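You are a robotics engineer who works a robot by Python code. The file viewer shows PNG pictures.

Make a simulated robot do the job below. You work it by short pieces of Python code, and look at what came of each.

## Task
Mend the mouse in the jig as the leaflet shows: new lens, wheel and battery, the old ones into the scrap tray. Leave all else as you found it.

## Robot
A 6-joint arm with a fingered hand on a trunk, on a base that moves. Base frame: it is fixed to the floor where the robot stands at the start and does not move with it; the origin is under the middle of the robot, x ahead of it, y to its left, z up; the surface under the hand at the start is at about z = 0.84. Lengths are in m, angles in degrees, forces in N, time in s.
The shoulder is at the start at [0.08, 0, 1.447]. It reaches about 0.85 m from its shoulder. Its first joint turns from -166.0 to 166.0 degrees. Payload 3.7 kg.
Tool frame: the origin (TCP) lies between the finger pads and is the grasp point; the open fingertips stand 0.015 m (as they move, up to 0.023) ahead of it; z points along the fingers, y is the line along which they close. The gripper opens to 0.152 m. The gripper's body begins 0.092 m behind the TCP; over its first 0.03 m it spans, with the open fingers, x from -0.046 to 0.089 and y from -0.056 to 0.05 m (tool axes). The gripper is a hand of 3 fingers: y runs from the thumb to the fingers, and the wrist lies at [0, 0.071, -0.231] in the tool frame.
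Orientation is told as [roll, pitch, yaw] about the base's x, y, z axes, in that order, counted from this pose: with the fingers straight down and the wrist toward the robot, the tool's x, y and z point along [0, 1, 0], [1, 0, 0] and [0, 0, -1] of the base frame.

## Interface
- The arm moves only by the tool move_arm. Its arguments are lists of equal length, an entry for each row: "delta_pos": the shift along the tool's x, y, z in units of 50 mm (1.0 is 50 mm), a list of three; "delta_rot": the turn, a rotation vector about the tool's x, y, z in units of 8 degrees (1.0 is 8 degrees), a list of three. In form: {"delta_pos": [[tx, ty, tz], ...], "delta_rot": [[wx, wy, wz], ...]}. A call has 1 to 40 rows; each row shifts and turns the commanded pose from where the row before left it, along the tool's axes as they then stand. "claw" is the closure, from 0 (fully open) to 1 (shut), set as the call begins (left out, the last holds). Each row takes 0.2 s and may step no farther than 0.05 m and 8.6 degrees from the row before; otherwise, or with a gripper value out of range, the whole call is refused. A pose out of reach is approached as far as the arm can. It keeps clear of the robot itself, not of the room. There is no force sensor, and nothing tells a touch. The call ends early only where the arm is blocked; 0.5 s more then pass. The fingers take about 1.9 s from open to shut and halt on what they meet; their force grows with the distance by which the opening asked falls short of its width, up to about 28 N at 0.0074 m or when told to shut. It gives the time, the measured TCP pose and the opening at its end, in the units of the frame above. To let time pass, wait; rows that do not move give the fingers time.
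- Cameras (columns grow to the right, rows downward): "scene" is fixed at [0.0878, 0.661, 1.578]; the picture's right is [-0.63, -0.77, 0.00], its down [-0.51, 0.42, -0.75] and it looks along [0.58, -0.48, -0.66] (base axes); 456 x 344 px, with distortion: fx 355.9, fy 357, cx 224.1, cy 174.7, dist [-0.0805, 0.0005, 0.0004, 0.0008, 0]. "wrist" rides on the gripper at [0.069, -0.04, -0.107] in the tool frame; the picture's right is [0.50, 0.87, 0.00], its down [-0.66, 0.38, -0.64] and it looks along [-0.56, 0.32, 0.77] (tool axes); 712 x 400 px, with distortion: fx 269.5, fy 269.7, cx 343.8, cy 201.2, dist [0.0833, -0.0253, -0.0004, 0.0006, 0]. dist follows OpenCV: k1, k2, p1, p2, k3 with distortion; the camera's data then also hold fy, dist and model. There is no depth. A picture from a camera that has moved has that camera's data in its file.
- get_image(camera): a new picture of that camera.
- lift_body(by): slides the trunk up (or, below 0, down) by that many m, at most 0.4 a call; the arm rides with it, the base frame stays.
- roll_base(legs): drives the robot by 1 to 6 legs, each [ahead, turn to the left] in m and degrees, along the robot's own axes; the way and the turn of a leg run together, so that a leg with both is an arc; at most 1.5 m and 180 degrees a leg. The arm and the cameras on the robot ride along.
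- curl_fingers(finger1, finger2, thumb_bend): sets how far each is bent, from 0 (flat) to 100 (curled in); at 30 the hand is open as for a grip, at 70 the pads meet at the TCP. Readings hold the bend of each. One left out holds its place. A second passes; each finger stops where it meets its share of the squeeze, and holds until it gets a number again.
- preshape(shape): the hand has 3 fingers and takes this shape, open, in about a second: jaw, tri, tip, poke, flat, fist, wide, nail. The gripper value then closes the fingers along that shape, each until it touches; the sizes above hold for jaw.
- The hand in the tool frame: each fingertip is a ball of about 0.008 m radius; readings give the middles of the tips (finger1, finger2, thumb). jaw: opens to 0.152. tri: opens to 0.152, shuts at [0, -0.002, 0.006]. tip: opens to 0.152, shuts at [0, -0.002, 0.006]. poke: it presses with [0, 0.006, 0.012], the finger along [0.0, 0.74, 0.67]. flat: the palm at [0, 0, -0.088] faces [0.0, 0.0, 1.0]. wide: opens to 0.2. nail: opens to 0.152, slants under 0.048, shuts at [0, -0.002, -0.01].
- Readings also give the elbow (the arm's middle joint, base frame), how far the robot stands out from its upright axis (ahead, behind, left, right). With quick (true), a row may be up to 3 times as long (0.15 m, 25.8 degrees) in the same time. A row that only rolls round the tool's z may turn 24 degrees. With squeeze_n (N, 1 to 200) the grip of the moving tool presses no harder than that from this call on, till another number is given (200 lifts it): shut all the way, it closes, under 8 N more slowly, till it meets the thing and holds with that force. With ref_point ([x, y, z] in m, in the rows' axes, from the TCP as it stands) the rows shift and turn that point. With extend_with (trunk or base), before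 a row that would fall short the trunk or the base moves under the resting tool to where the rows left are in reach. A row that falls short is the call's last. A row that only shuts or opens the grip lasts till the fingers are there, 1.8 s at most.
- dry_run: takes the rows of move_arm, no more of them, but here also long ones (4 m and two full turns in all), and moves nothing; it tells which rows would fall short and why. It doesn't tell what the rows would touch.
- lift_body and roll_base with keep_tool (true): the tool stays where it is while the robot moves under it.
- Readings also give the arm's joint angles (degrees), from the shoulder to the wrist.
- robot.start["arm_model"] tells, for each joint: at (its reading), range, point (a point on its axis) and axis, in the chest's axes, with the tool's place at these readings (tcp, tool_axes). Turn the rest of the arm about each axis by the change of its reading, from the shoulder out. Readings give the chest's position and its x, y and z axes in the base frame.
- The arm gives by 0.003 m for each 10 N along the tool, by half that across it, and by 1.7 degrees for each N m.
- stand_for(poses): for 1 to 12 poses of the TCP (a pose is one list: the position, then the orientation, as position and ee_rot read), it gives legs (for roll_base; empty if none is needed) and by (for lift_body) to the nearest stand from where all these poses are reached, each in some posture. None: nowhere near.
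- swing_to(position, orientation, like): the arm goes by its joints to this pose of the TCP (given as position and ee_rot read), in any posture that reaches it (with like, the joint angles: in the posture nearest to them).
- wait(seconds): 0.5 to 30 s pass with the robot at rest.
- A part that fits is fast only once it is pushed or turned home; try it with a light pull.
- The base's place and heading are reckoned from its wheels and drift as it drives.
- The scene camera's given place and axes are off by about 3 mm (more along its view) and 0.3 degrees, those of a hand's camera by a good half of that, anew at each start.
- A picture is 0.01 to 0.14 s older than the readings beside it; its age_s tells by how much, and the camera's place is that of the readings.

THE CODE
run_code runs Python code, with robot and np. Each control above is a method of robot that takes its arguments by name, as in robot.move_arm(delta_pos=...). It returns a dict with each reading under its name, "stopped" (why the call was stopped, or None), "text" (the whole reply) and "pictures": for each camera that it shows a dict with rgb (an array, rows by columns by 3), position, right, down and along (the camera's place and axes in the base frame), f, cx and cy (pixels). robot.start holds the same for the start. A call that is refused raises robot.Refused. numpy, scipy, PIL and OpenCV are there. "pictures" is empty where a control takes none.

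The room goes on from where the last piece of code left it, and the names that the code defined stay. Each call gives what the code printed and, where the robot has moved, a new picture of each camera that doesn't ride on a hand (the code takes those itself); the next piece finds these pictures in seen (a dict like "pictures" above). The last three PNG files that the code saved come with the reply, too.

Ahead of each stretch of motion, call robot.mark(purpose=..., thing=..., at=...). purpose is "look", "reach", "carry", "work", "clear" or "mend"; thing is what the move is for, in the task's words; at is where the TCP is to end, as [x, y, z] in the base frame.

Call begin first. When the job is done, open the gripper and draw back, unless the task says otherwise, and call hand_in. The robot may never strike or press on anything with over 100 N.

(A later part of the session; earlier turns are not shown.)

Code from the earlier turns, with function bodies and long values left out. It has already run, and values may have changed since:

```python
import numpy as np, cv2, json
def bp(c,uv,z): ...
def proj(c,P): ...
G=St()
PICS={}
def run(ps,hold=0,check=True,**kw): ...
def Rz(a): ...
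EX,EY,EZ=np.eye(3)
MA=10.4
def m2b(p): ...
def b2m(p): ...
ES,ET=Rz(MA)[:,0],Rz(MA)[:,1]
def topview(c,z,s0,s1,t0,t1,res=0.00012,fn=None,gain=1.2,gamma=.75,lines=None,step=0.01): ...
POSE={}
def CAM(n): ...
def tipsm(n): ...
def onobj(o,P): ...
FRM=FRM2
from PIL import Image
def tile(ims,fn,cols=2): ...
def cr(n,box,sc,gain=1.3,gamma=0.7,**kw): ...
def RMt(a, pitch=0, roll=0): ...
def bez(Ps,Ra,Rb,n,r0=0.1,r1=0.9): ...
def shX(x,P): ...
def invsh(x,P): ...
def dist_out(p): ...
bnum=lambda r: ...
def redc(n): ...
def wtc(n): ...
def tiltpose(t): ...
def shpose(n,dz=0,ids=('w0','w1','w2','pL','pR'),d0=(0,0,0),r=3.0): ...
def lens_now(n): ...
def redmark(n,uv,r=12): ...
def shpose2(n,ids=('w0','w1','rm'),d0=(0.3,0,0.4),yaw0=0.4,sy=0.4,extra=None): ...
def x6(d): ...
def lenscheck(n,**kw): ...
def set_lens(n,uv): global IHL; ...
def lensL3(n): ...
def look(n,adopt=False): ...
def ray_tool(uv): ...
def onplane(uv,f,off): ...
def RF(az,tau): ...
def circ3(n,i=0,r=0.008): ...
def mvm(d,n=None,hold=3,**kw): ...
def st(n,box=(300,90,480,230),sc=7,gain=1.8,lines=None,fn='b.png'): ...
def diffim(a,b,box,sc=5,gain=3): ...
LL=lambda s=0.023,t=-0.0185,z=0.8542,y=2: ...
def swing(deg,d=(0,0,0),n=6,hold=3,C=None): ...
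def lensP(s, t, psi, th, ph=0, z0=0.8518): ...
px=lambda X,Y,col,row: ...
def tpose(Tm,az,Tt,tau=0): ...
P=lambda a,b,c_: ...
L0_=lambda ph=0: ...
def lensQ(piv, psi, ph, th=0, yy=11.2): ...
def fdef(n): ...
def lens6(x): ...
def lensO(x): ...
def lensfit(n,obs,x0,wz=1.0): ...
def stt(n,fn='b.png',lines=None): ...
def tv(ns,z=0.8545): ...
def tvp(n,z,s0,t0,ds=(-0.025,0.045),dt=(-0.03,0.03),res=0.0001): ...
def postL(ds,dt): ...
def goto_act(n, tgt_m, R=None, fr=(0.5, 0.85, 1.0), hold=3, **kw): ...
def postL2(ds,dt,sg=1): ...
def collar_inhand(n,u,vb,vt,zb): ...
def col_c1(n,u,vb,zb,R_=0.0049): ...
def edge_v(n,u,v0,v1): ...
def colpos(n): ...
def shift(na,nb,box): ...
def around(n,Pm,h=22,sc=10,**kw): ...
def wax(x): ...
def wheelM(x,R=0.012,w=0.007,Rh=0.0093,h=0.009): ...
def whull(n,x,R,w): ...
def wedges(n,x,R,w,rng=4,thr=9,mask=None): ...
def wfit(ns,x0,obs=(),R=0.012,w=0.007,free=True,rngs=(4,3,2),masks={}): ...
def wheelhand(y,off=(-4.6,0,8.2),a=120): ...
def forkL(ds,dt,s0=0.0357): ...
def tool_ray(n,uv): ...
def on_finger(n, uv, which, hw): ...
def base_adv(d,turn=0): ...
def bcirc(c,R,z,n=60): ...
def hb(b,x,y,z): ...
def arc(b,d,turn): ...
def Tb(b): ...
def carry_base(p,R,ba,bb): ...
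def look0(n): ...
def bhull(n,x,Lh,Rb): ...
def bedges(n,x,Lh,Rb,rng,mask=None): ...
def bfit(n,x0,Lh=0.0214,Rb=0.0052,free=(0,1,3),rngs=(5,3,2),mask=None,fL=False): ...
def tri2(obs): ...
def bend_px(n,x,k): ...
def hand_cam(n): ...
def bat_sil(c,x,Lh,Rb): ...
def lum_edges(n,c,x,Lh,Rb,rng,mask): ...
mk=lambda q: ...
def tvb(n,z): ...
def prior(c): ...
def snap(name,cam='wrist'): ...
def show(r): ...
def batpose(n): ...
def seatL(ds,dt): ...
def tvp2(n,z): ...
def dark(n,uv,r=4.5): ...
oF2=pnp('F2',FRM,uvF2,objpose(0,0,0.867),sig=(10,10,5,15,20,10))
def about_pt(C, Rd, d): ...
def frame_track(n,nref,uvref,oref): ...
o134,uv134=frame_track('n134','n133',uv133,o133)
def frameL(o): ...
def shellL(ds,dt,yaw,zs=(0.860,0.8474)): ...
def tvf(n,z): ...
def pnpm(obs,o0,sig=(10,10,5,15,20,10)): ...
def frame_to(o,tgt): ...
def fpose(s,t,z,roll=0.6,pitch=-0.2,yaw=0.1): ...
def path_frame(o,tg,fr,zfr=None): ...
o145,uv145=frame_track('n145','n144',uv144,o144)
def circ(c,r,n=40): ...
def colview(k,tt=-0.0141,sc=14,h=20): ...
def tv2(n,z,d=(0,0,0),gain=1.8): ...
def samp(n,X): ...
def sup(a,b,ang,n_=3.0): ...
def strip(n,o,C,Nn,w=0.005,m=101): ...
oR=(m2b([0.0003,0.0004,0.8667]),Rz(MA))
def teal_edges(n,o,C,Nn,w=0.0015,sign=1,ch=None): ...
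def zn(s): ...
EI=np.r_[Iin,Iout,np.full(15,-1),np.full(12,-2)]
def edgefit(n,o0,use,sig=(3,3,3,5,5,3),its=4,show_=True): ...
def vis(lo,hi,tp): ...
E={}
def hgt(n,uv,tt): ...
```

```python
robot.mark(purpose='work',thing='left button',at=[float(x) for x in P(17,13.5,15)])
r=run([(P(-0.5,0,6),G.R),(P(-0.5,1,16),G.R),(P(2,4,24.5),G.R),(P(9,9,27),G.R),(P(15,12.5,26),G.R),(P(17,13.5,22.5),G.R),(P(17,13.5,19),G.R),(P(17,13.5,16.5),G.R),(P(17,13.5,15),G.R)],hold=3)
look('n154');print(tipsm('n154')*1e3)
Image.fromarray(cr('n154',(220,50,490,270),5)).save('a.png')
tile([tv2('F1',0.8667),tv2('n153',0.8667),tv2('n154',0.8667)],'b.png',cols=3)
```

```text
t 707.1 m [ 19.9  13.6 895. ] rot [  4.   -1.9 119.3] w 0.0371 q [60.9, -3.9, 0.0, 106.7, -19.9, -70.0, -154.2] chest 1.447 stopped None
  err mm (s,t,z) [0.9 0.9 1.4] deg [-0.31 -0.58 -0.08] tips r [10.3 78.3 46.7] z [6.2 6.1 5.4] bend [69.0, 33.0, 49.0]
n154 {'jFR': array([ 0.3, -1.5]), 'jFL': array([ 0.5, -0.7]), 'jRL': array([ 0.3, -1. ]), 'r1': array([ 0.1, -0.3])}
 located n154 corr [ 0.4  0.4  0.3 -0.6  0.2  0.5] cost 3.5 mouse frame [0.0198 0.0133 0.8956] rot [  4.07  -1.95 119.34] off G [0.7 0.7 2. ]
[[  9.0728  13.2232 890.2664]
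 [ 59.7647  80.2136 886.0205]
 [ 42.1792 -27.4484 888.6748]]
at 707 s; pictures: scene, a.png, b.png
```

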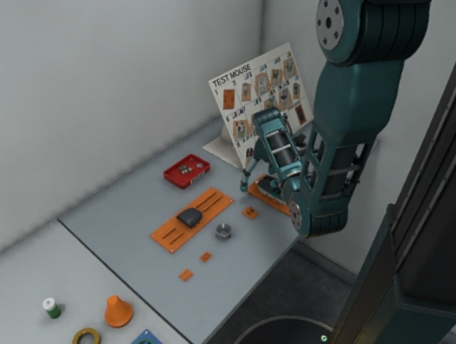

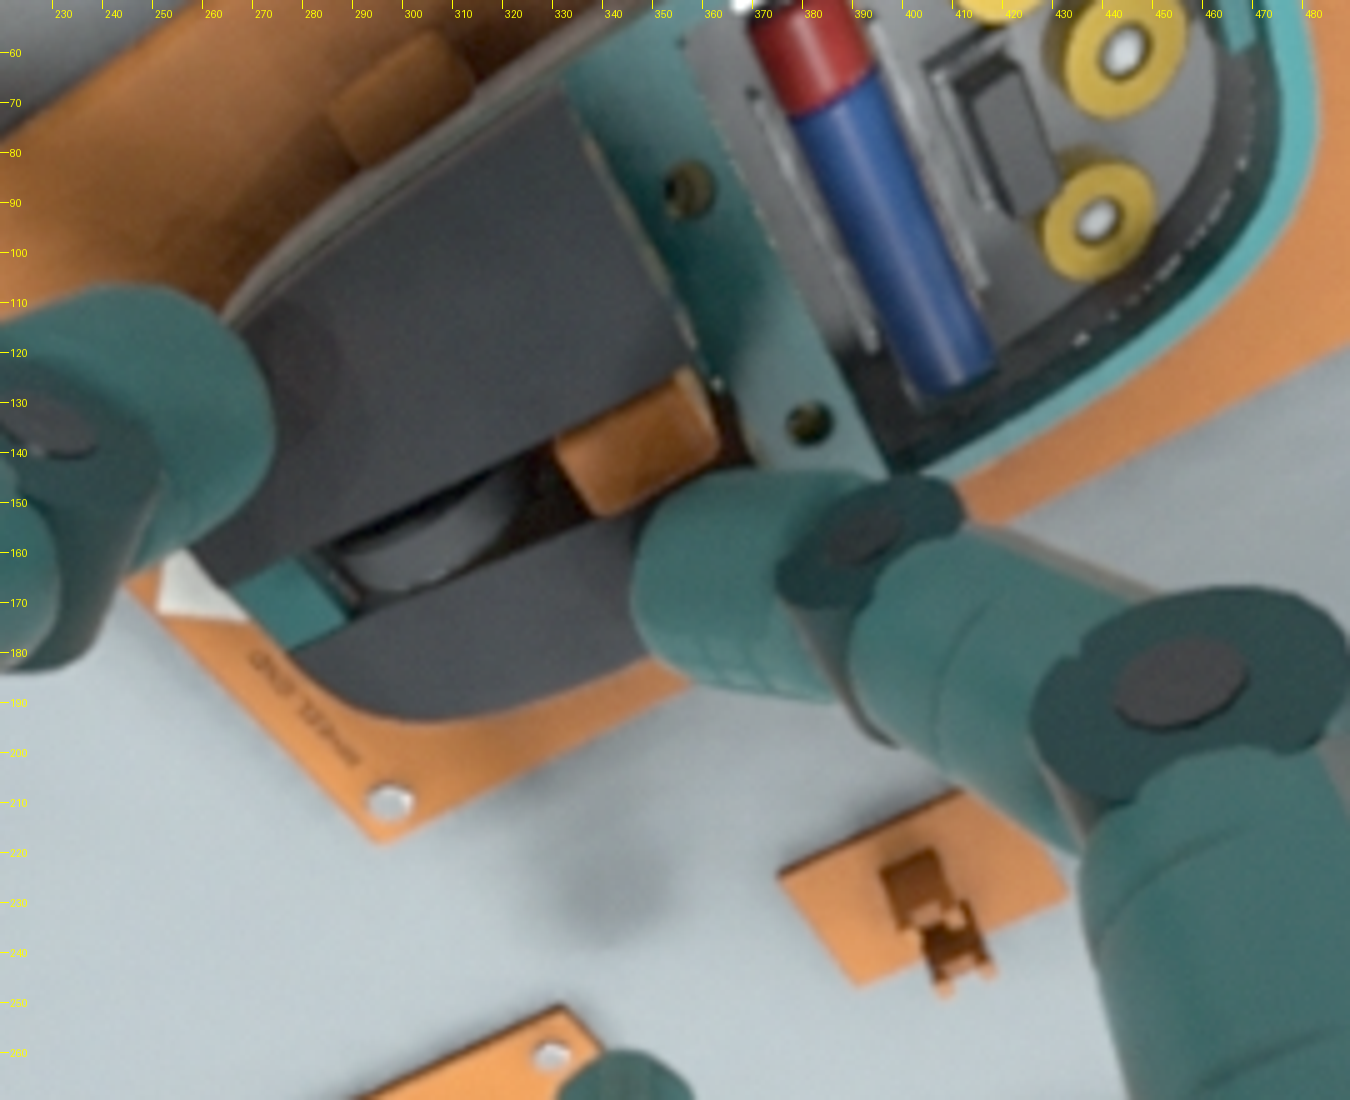

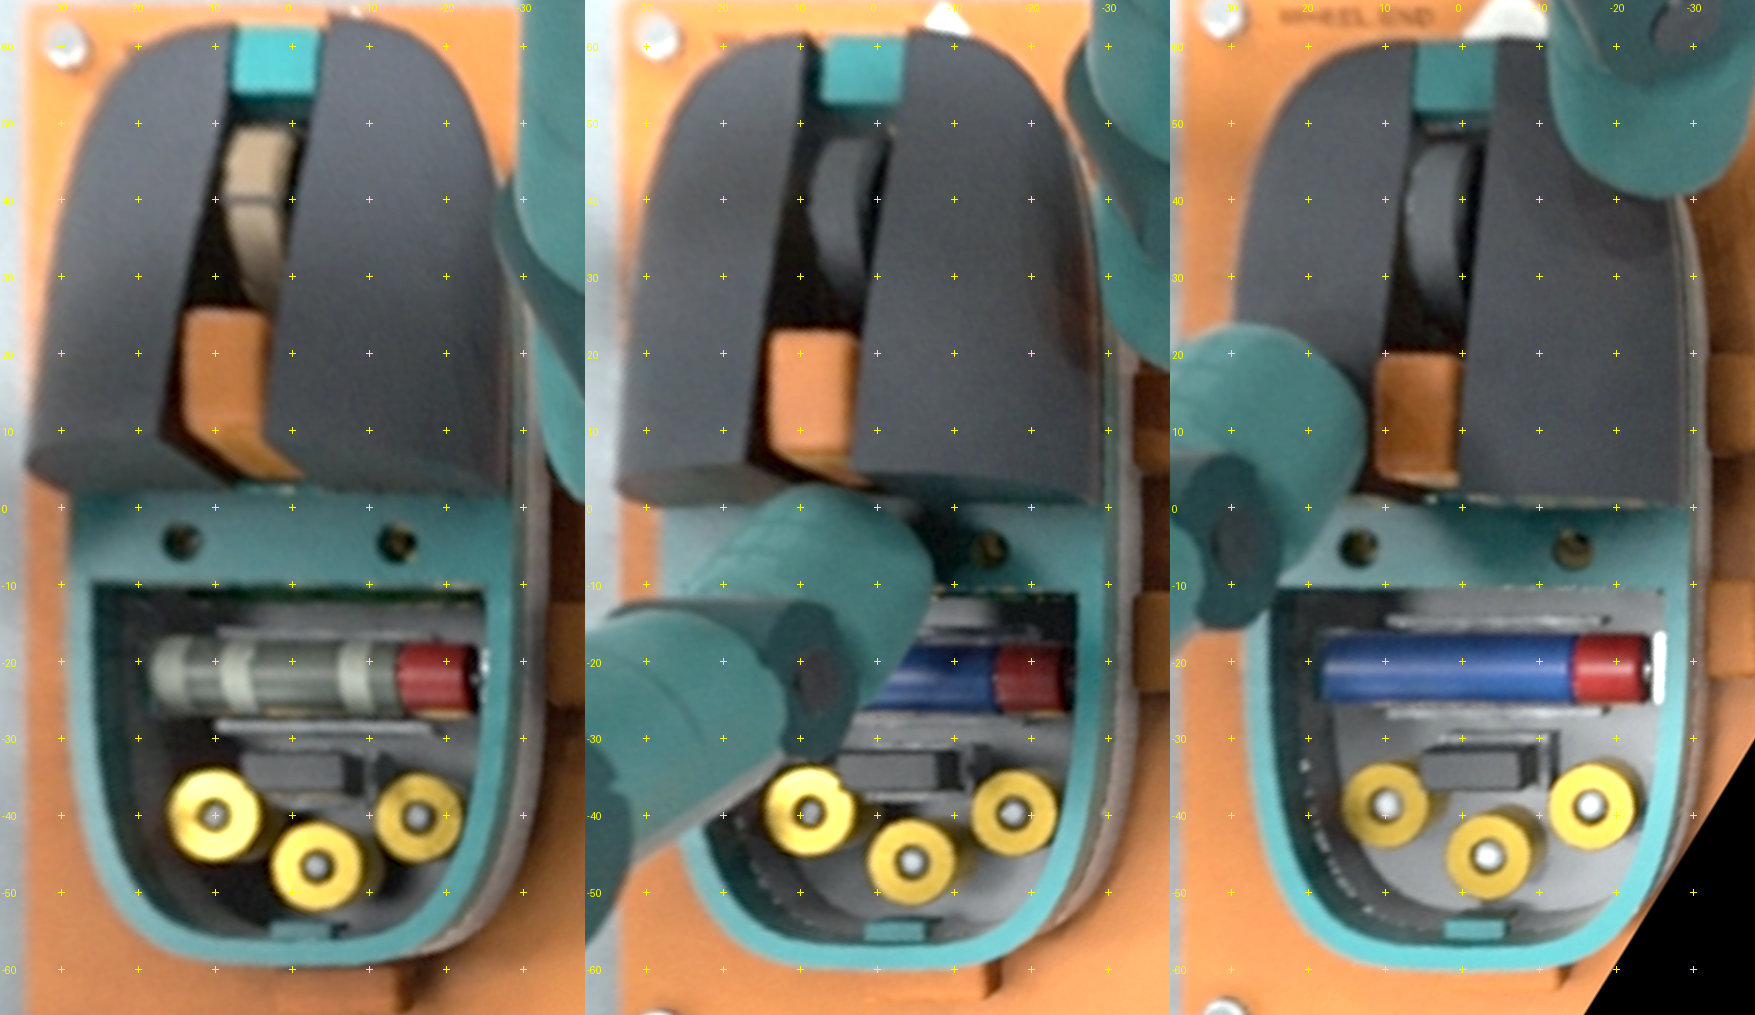

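```python
robot.mark(purpose='work',thing='DPI button and right button',at=[float(x) for x in P(0,-28,-0.7)])
ps=[(0,0,-1),(0,0,3),(-0.5,-2,8),(-1.5,-8,9.5),(-2.5,-13.5,7.5),(-2.5,-14,3.5),(-2.5,-14,1.2),(-2.5,-14,-0.3),(-2.5,-14,-0.3),(-2.5,-14,-0.3),
    (-2.5,-14,4),(-2,-16,8.5),(-1,-22,9.5),(0,-27.5,7.5),(0,-28,3.5),(0,-28,1),(0,-28,-1)]
r=run([(P(*q),G.R) for q in ps],hold=3)
look('n155');print(tipsm('n155')*1e3)
Image.fromarray(cr('n155',(220,80,490,300),5)).save('a.png')
shpose2('n155',ids=('w0','w1'),d0=(-0.4,-0.6,-0.4),yaw0=-0.2,sy=0.5)
```

```text
t 711.6 m [ 19.7 -17.2 894. ] rot [  3.9  -1.9 119.3] w 0.0378 q [65.7, -1.1, 0.0, 103.5, -17.1, -68.1, -158.8] chest 1.4465 stopped None
  err mm (s,t,z) [ 0.7 -2.   1.4] deg [-0.27 -0.67 -0.09] tips r [11.5 78.3 46.7] z [4.7 6.1 5.4] bend [69.0, 33.0, 49.0]
n155 {'jFL': array([-0.7, -1.5]), 'jRL': array([-0.9, -2.2])}
 located n155 corr [-0.1  1.1  0.7  0.6  0.5 -0.4] cost 4.4 mouse frame [ 0.0203 -0.0157  0.8947] rot [  3.93  -2.03 119.31] off G [ 1.3 -0.2  2.1]
[[  8.5239 -15.9172 890.9282]
 [ 60.2986  51.2385 885.3299]
 [ 42.6434 -56.4186 887.703 ]]
n155 shell [ 0.24 -1.17 -0.43] res [[-0.2, 0.0], [0.2, -0.0]]
at 712 s; pictures: scene, a.png
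```

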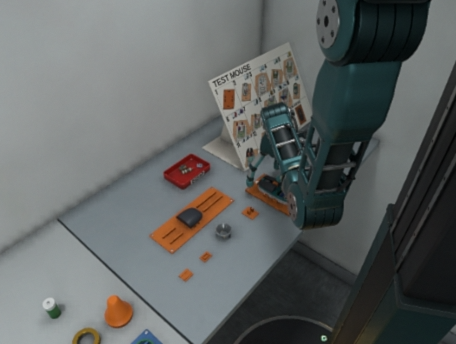

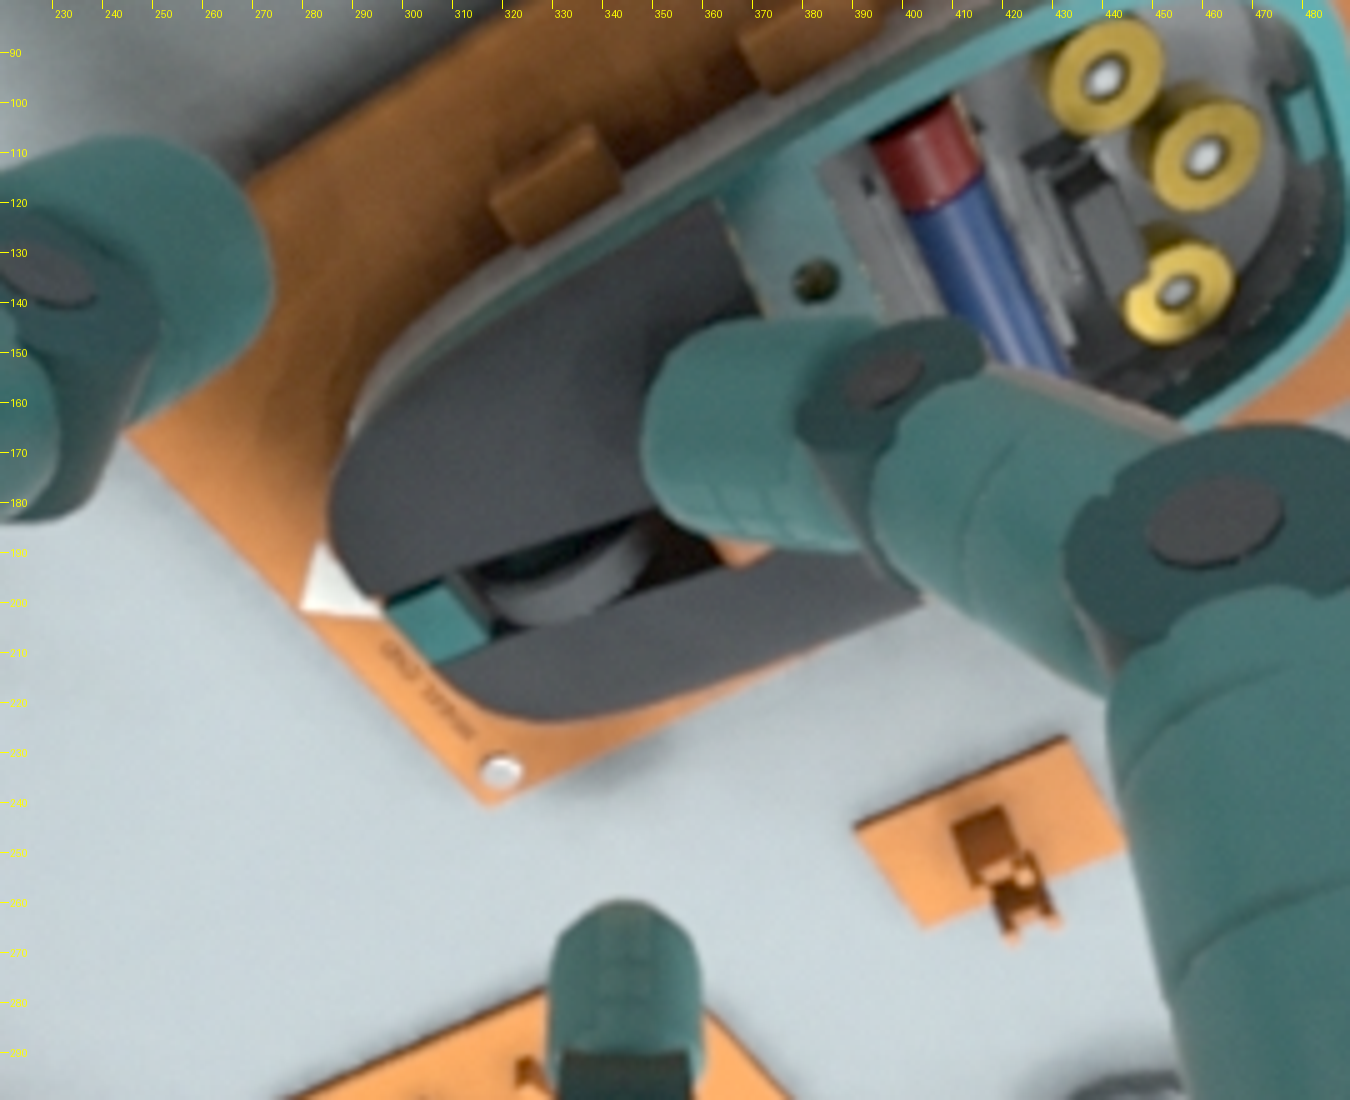

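```python
robot.mark(purpose='mend',thing='new wheel',at=[float(x) for x in P(27,14,-5.5)])
ps=[(0,0,5),(3,2,9),(12,7,9.5),(22,12,7),(26.5,14,3),(27,14,-1),(27,14,-3.5),(27,14,-5.5)]
r=run([(P(*q),G.R) for q in ps],hold=3)
look('n156');print(tipsm('n156')*1e3)
Image.fromarray(cr('n156',(240,50,510,270),5)).save('a.png')
```

```text
t 714.3 m [ 50.   -0.2 889.8] rot [  3.8  -1.9 119.2] w 0.0375 q [60.2, 1.2, 0.0, 99.8, -20.4, -68.4, -152.6] chest 1.4466 stopped None
  err mm (s,t,z) [4.  1.1 2.7] deg [-0.22 -0.76 -0.19] tips r [10.2 78.3 46.7] z [5.2 6.1 5.4] bend [69.0, 33.0, 49.0]
n156 {'jFL': array([0.6, 0.1]), 'jRL': array([0.4, 0.4]), 'r1': array([-0.2,  0.4]), 'r2': array([0.7, 1.6])}
 located n156 corr [ 0.2 -0.3 -0.2 -1.1  0.8 -0.4] cost 11.0 mouse frame [ 0.0494 -0.0008  0.8894] rot [  3.82  -1.89 119.23] off G [3.3 1.1 2.3]
[[ 38.8948  -1.2341 884.9696]
 [ 89.5517  66.057  880.0379]
 [ 71.7466 -41.5739 882.4813]]
at 714 s; pictures: scene, a.png
```

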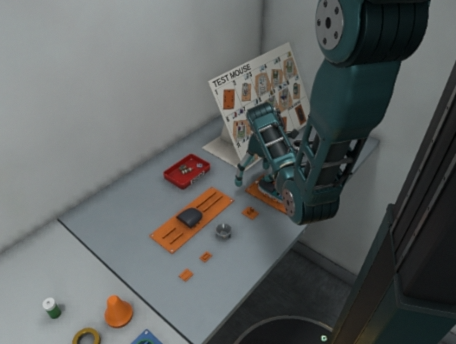

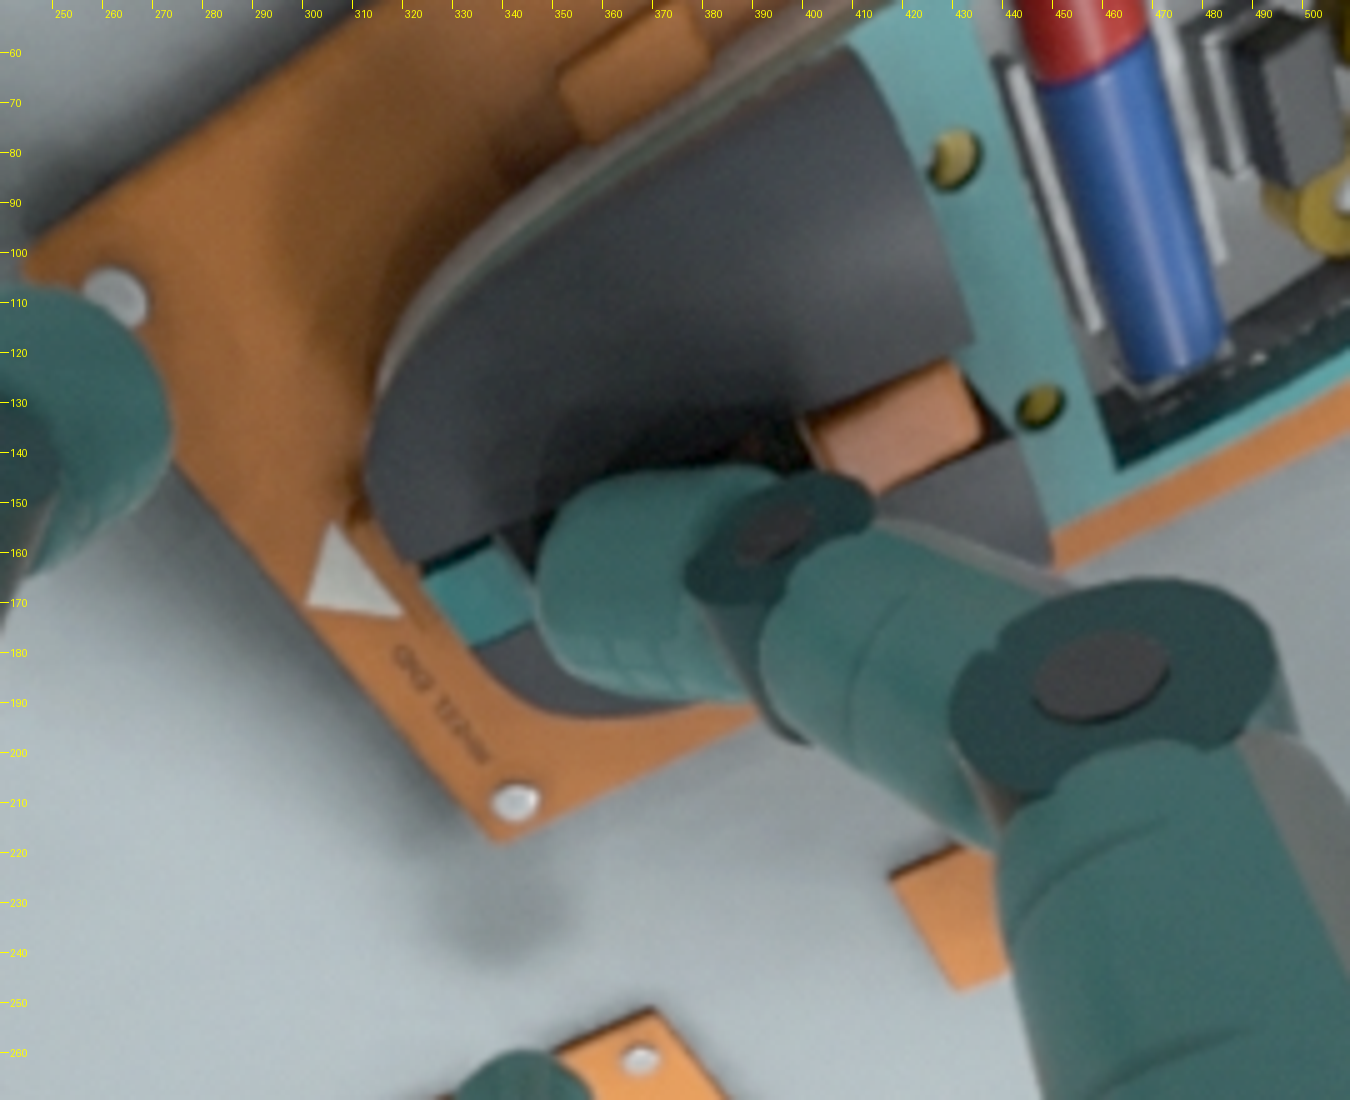

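```python
Rp=RMt(119.8,12,0)
T1=PICS['n156']['tips'][0]
pT=m2b([-0.0358,-0.0009,0.8790])-Rp@T1
print(b2m(pT),b2m(pT+PICS['n156']['tips']@Rp.T)*1e3, b2m(pT+np.array([[-0.0365,0.021,0.006],[0,-0.0424,0.006]])@Rp.T)*1e3)
pc=pT-np.array([0.0,0.8,-0.5])@Rz(MA).T*1e-3
robot.mark(purpose='reach',thing='receiver',at=[float(x) for x in pT])
pa=P(1.5,0,14)
ps=[(P(2,0,5),G.R),(pa,G.R)]+bez([pa,pa+EZ*0.012-ES*0.01,pc+EZ*0.038,pc+EZ*0.014,pc],G.R,Rp,9,0.05,0.8)
print([ (b2m(p+R@T1)*1e3).round(0).tolist() for p,R in ps])
r=run(ps,hold=3)
look('n157');print(tipsm('n157')*1e3)
Image.fromarray(cr('n157',(170,100,430,300),5)).save('a.png')
shpose2('n157',ids=('w0',),d0=(-0.4,-0.6,-0.4),yaw0=-0.2,sy=0.2)
```

```text
[-0.0248 -0.0004  0.882 ] [[-35.8     -0.9    879.    ]
 [ 13.1947  66.8466 867.6658]
 [ -3.2647 -40.9436 871.8799]] [[ -5.2332  35.9934 871.685 ]
 [ -5.3949 -37.1625 871.7193]]
[[37.0, -2.0, 888.0], [37.0, -2.0, 897.0], [29.0, -2.0, 902.0], [17.0, -2.0, 905.0], [3.0, -2.0, 907.0], [-10.0, -2.0, 907.0], [-21.0, -2.0, 904.0], [-29.0, -2.0, 899.0], [-33.0, -2.0, 893.0], [-35.0, -2.0, 886.0], [-36.0, -2.0, 880.0]]
t 717.2 m [-23.9  -0.9 880.7] rot [ 10.2  -5.8 119.2] w 0.0377 q [65.5, -4.8, 0.0, 104.5, -20.7, -70.7, -160.8] chest 1.4465 stopped None
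  err mm (s,t,z) [ 0.9  0.3 -1.7] deg [ 0.01 -0.28 -0.04] tips r [11.6 78.3 46.7] z [7.  6.1 5.4] bend [68.0, 33.0, 49.0]
n157 {'jFL': array([-0.9, -1.2]), 'jRR': array([-0.4, -3.1]), 'r1': array([-0.9, -0.7])}
 located n157 corr [ 0.1  1.2  0.1  0.1 -0.1  0.8] cost 3.8 mouse frame [-0.0242 -0.0002  0.8805] rot [ 10.18  -5.83 119.3 ] off G [ 0.3  1.  -2. ]
[[-37.0319  -0.0511 875.988 ]
 [ 13.7613  67.0374 866.4231]
 [ -2.687  -40.761  870.4689]]
n157 shell [-0.51 -0.72 -0.2 ] res [[0.0, -0.0]]
at 717 s; pictures: scene, a.png
```

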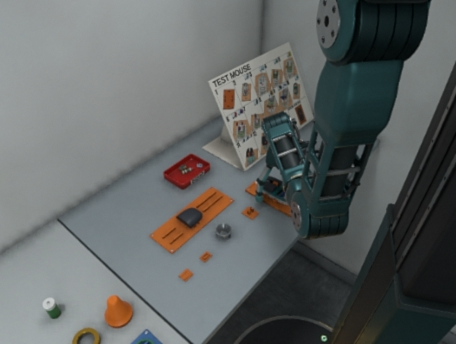

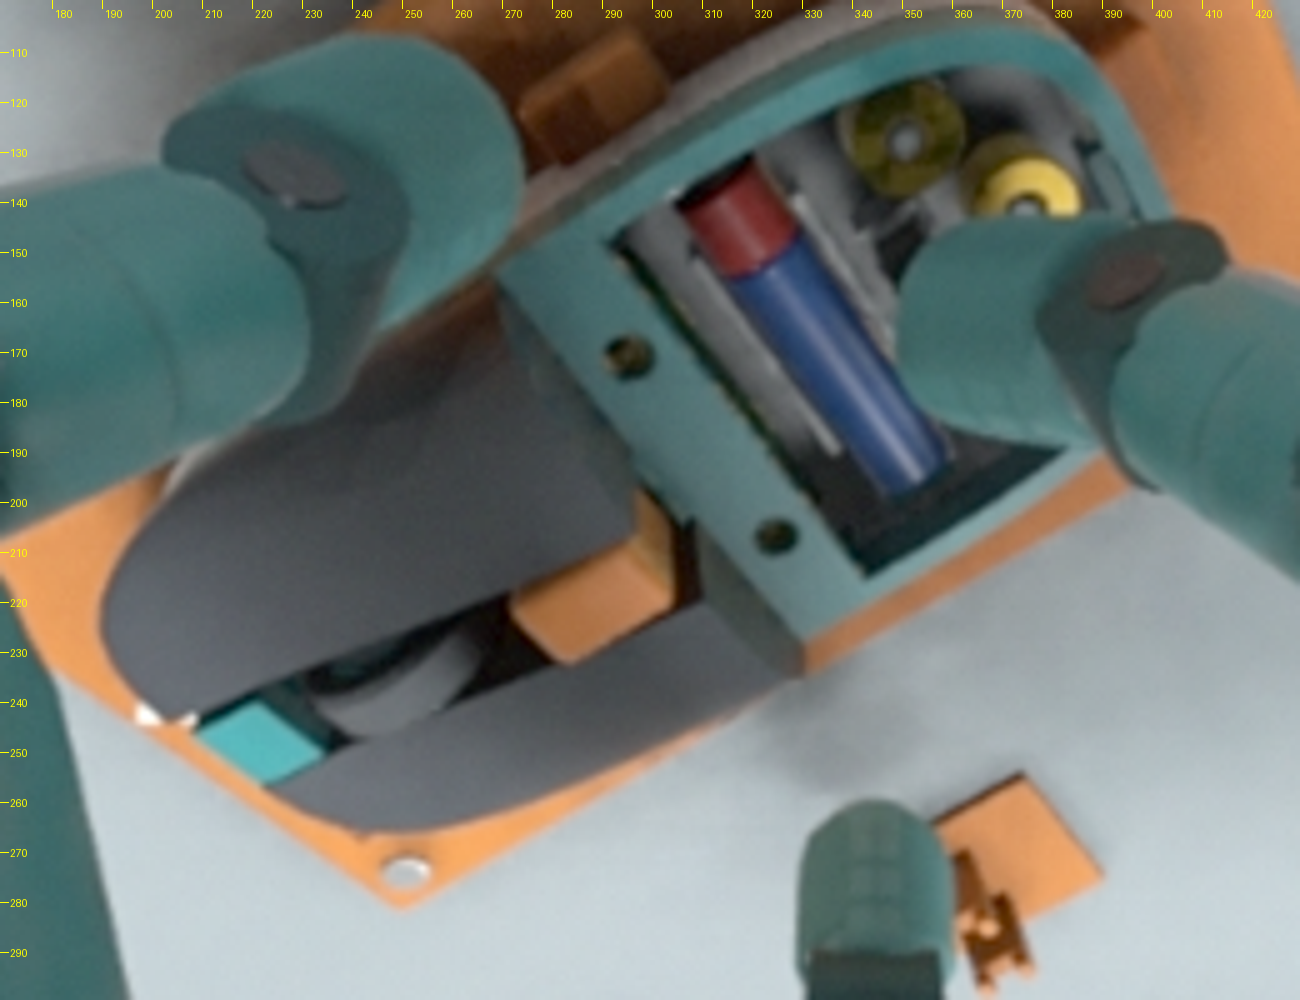

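```python
def tv3(n,z=0.8667,gain=1.8): return np.array(topview(CAM(n),z,-0.012,0.068,-0.036,0.036,res=0.00012,gain=gain,step=0.01))
tile([tv3(k) for k in ['F2','F1','n153','n155','n156','n157']],'b.png',cols=3)
```

```text
at 717 s; pictures: b.png
```

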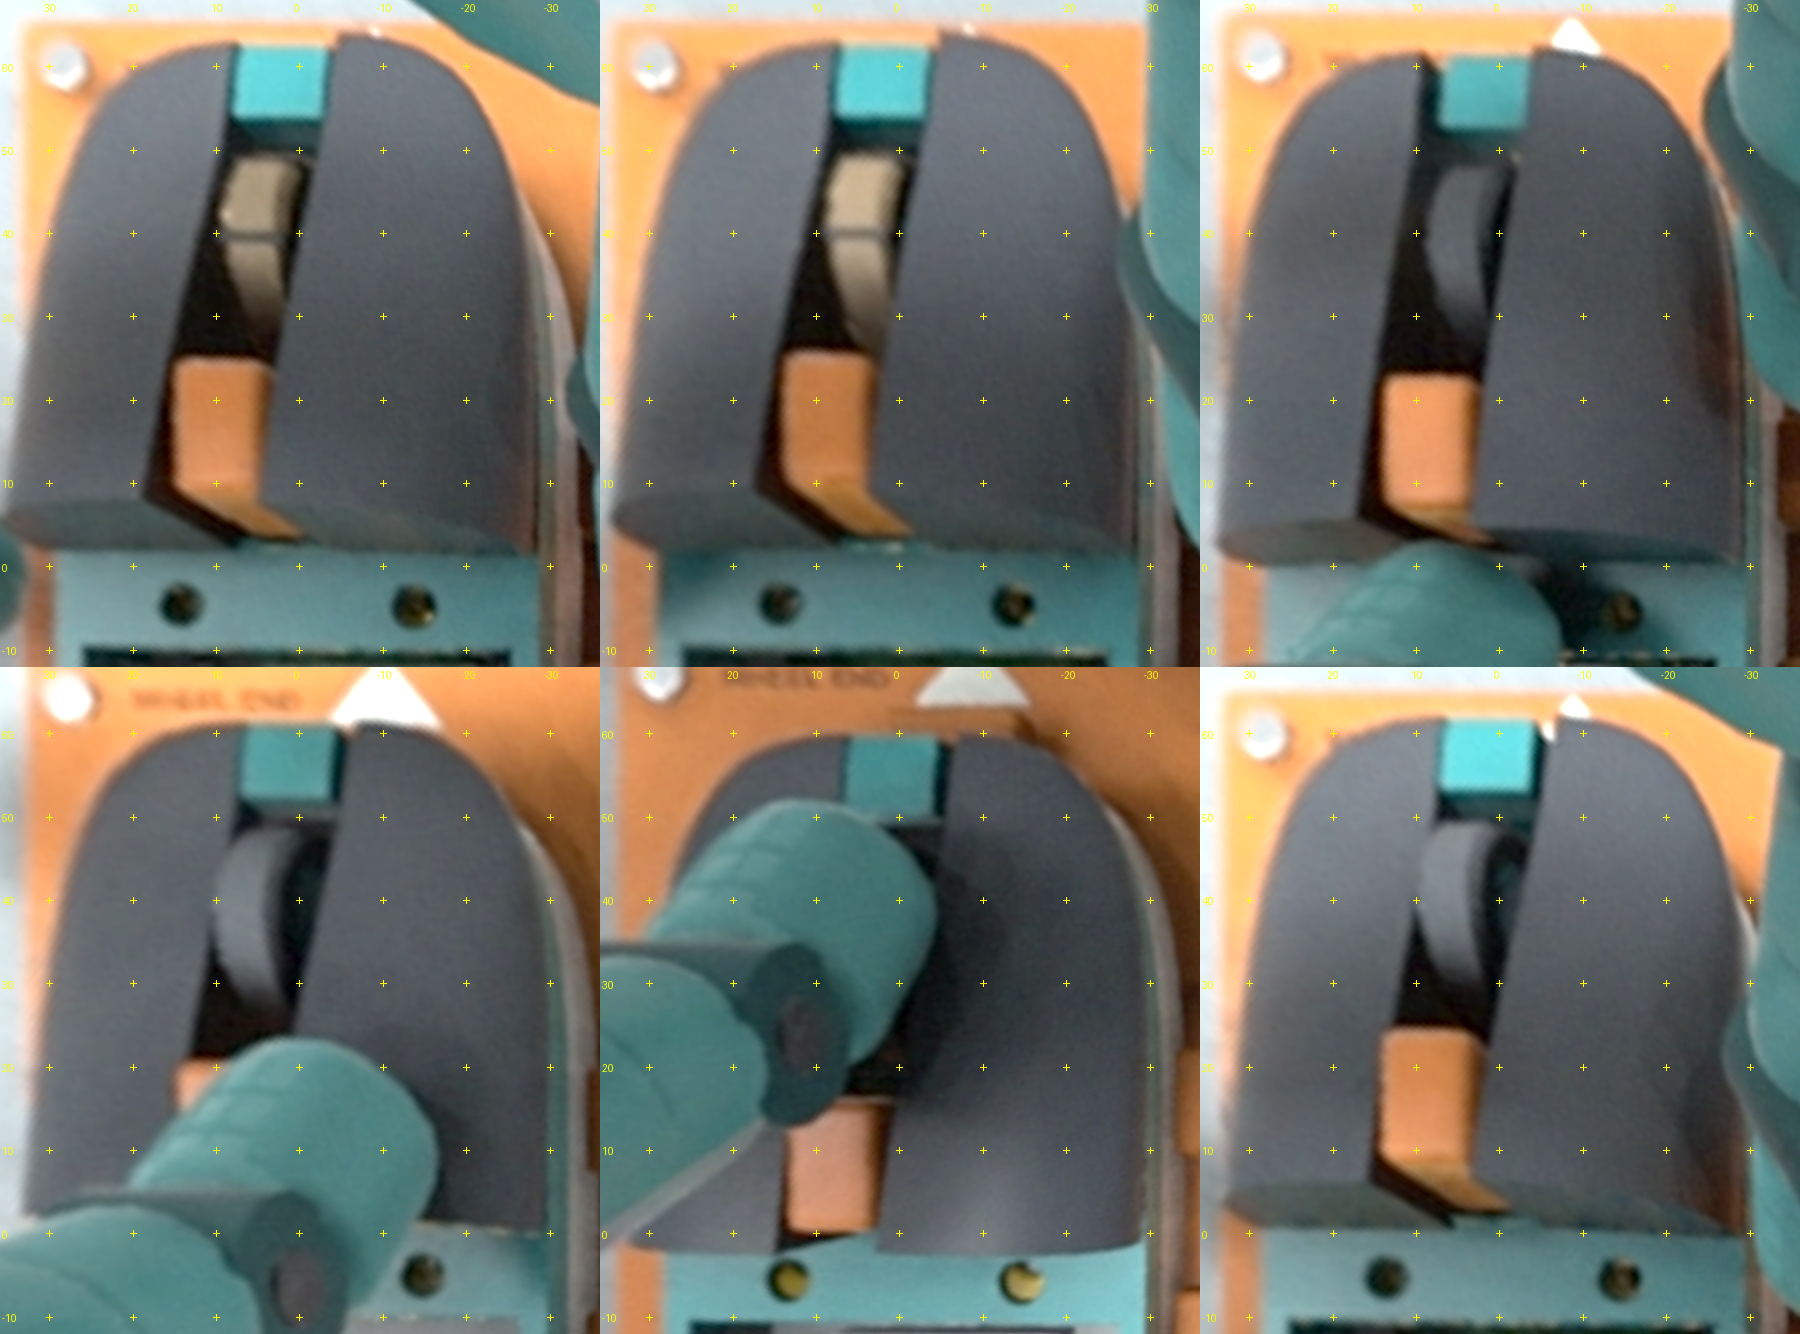

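```python
def around2(n,o,Pf,hw,hh,sc,**kw):
    u,v=proj(CAM(n),onobj(o,[Pf]))[0];u=int(round(u));v=int(round(v))
    return cr(n,(u-hw,v-hh,u+hw,v+hh),sc,**kw)
o157=fpose(-0.5,-0.75,866.6,0.2,-0.2,-0.2)
prs=[('F2',oF2),('n134',o134),('n145',o145),('n157',o157)]
tile([around2(k,o,[0.004,0,0.006],45,50,9,gain=1.9) for k,o in prs],'a.png')
tile([around2(k,o,[0.052,0,0.004],38,32,10,gain=1.5) for k,o in prs],'b.png')
for k,_ in prs: print(k,(b2m(CAM(k)['position'])*1e3).round(1))
```

```text
F2 [-37.1 -67.9 989.7]
n134 [-30.7 -85.5 984. ]
n145 [-43.1 -76.9 984.7]
n157 [-41.2 -68.7 991.7]
at 717 s; pictures: a.png, b.png
```

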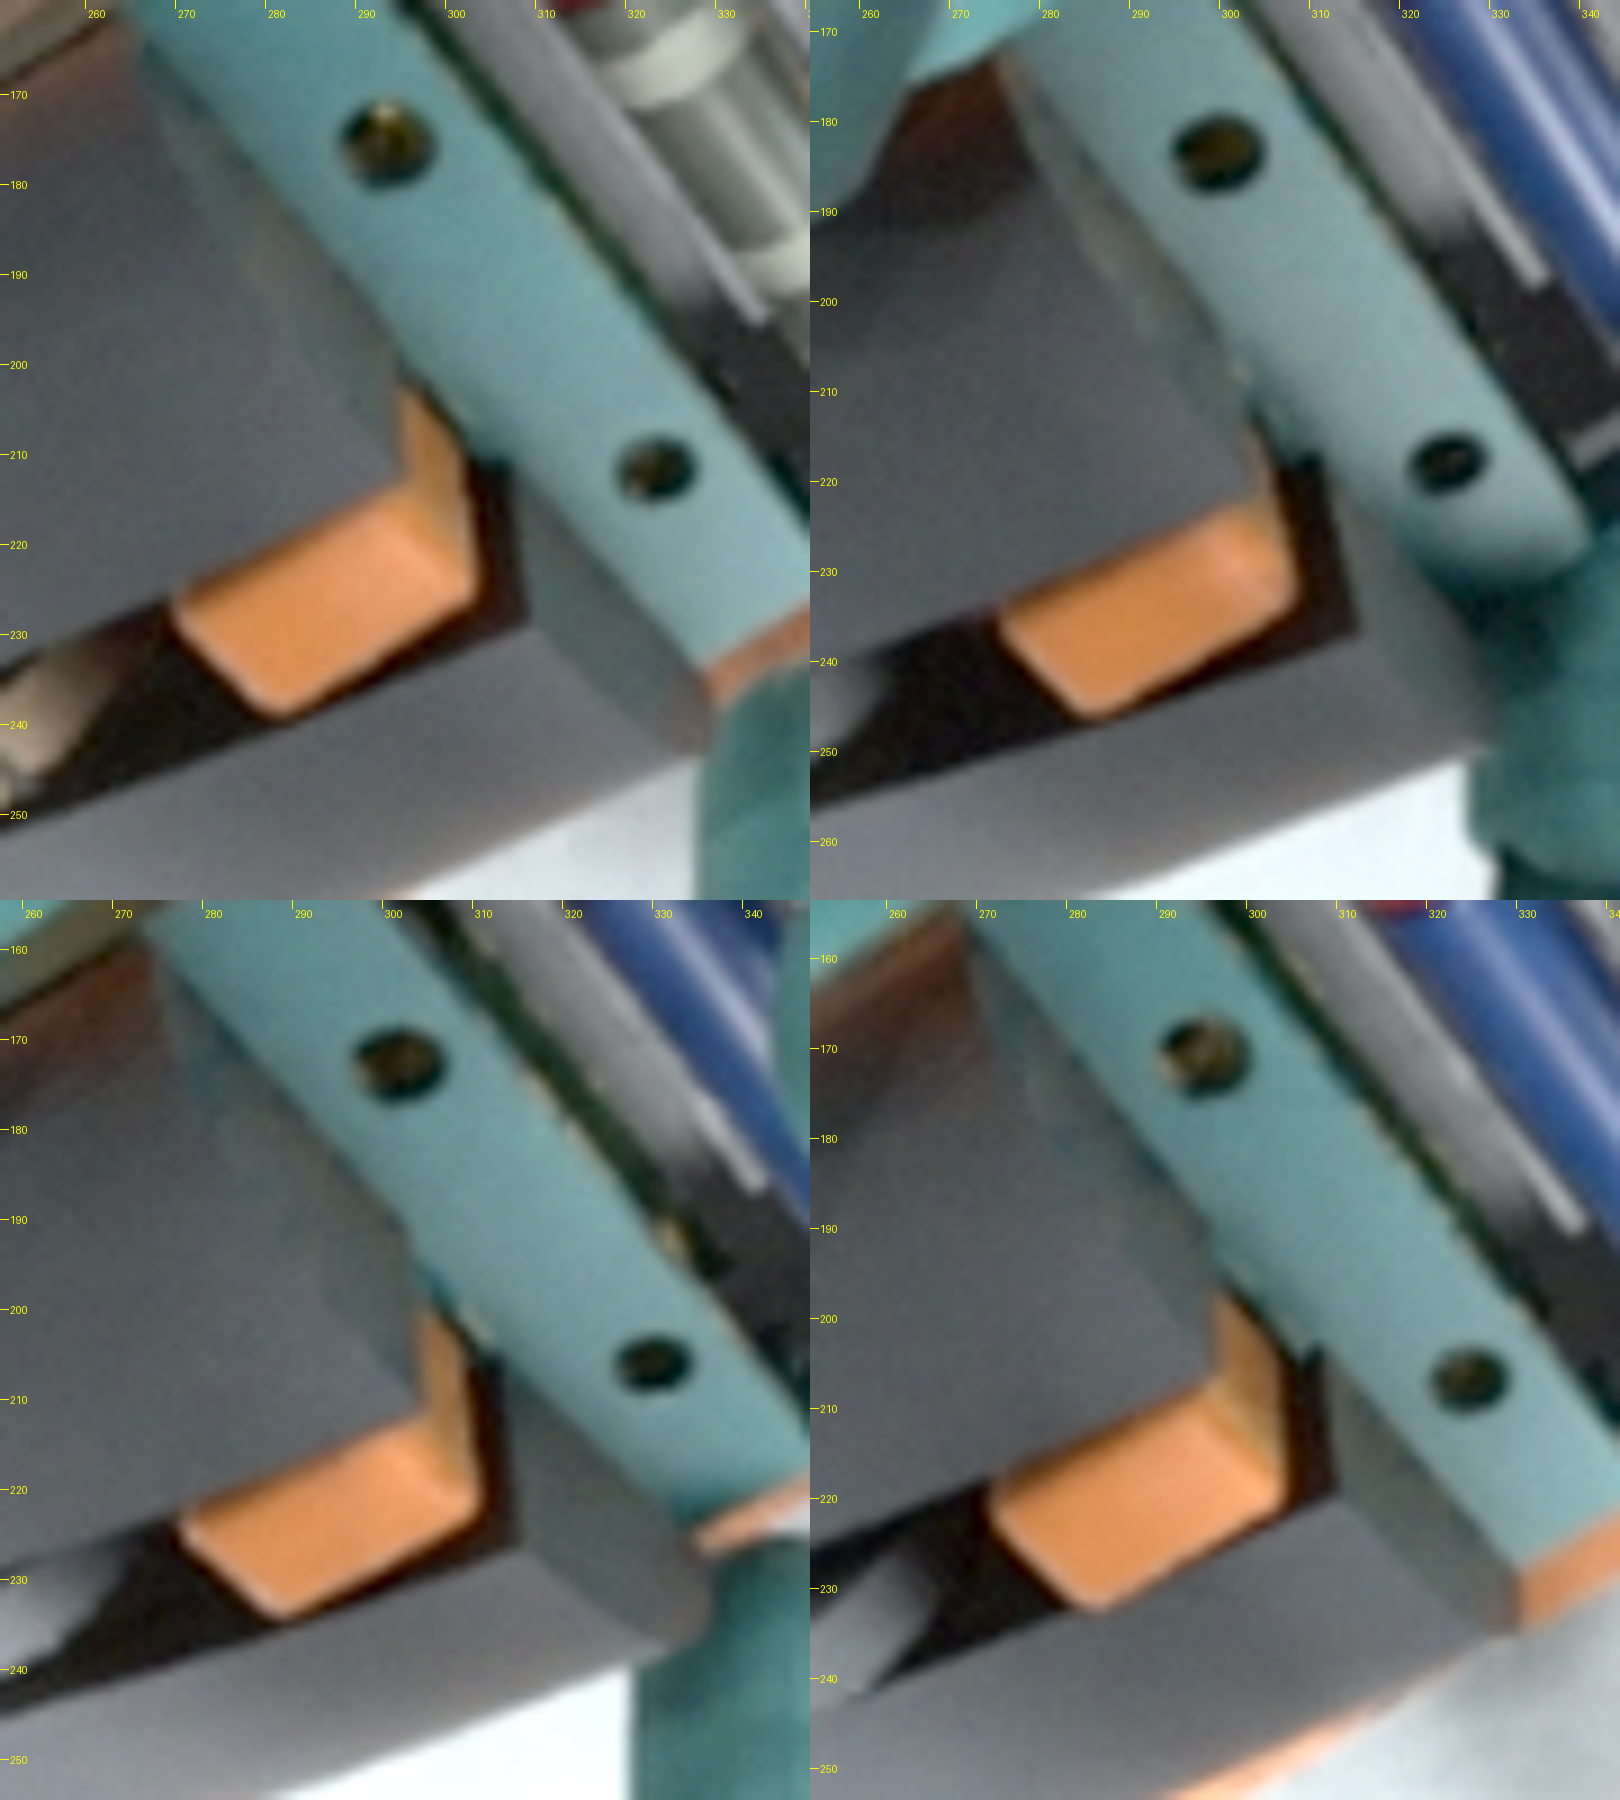

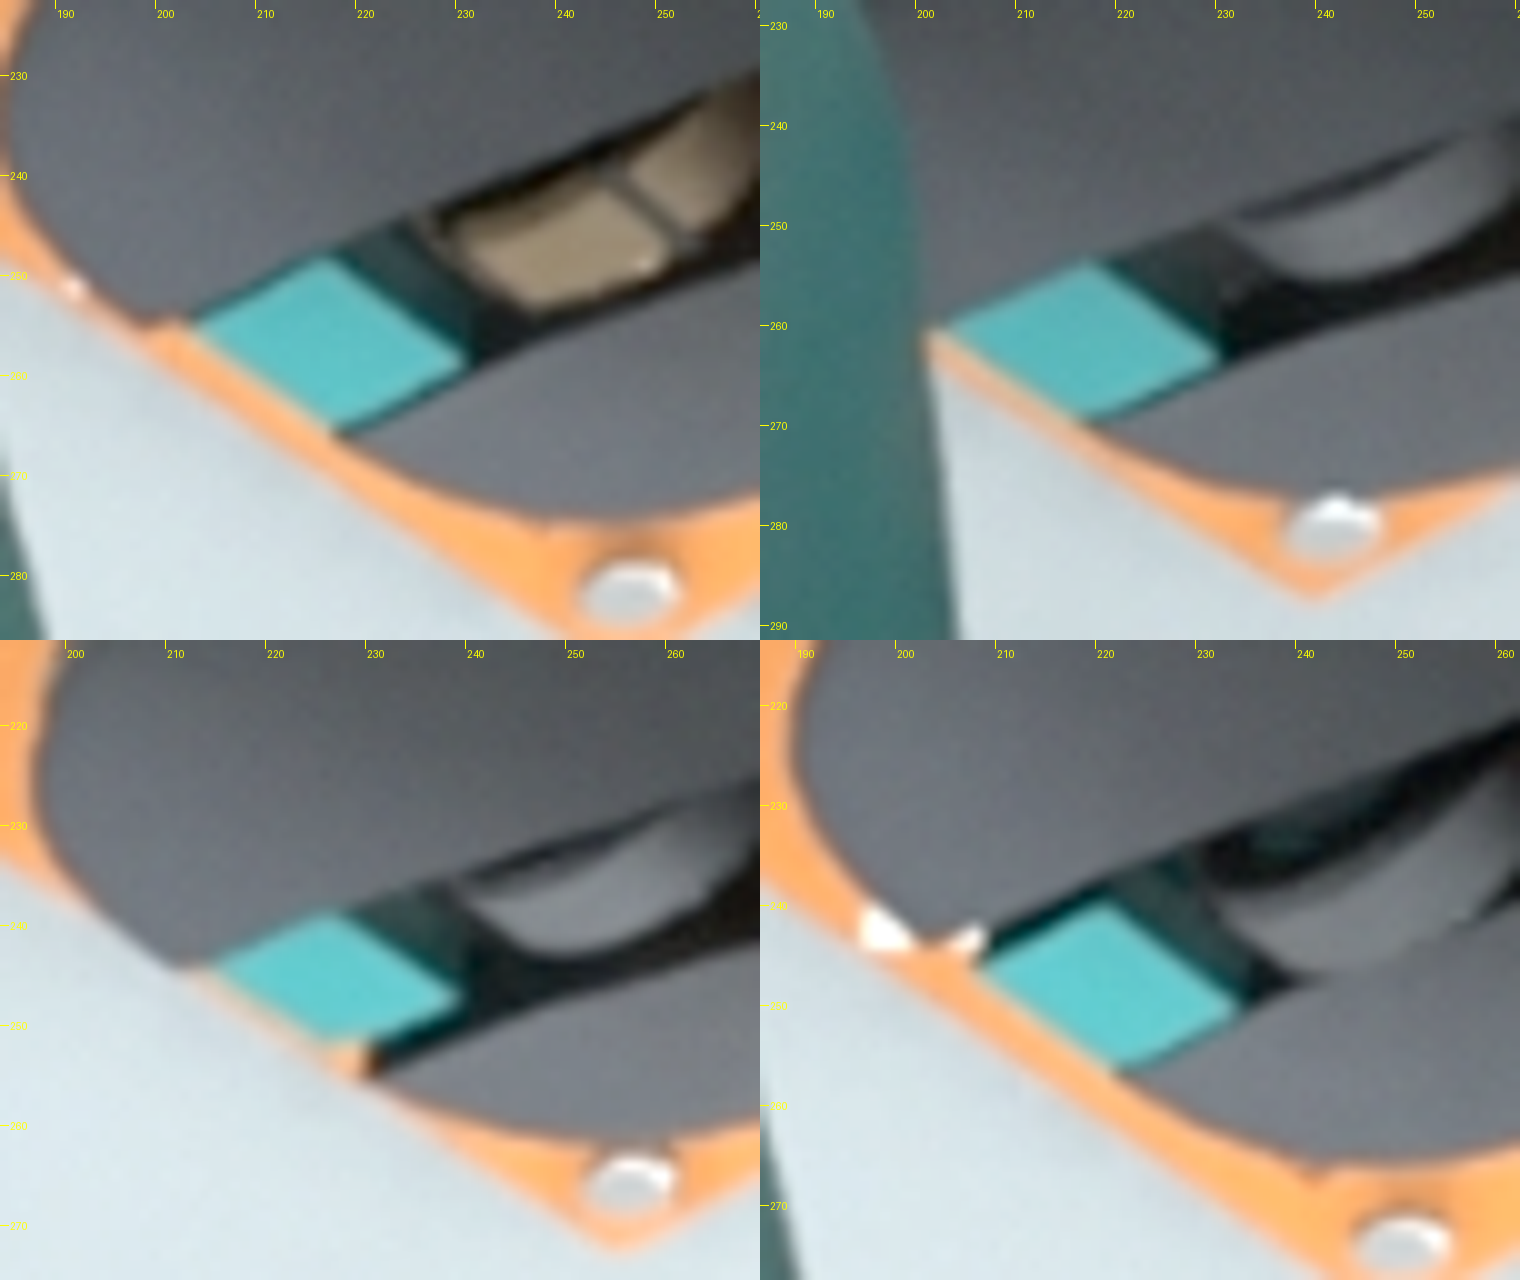

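```python
for k in ['C0','C1','C2','C3','C4','C5','C6','C7','C8','C9','C10','C11','C12','C13','C14','C15','D0','D1','D2','D3','D4','D5','D6','D7']:
    if k in POSE: print(k,(b2m(CAM(k)['position'])*1e3).round(0),end=' | ')
def zoomat(k,Pm,hw=30,hh=26,sc=10,**kw):
    u,v=proj(CAM(k),[m2b(Pm)])[0];u=int(round(u));v=int(round(v));return cr(k,(u-hw,v-hh,u+hw,v+hh),sc,**kw)
tile([zoomat(k,[0.006,0,0.877],gain=1.9) for k in ['F0','F1','F2','n154','n156','n157','n153','n152','F6']],'a.png',cols=3)
```

```text
C0 [ -95.  -11. 1022.] | C1 [ -95.  -12. 1022.] | C3 [-94. -10. 982.] | C4 [-95. -13. 982.] | C5 [-96. -13. 983.] | C6 [-96. -12. 988.] | C7 [-95. -14. 982.] | C8 [-96. -17. 986.] | C9 [-96. -16. 986.] | C10 [-96. -16. 992.] | C11 [-97. -17. 984.] | C12 [-97. -17. 986.] | C13 [-96. -18. 991.] | C14 [-97. -17. 982.] | C15 [-97. -18. 986.] | D0 [ 223.  140. 1059.] | D1 [179. 142. 981.] | D2 [179. 142. 981.] | D3 [-106.   -1.  978.] | D4 [ 129.  148. 1035.] | D5 [-123.   -2.  950.] | D6 [-114.   -2.  965.] | D7 [-112.   -1.  980.] |
at 717 s; pictures: a.png
```

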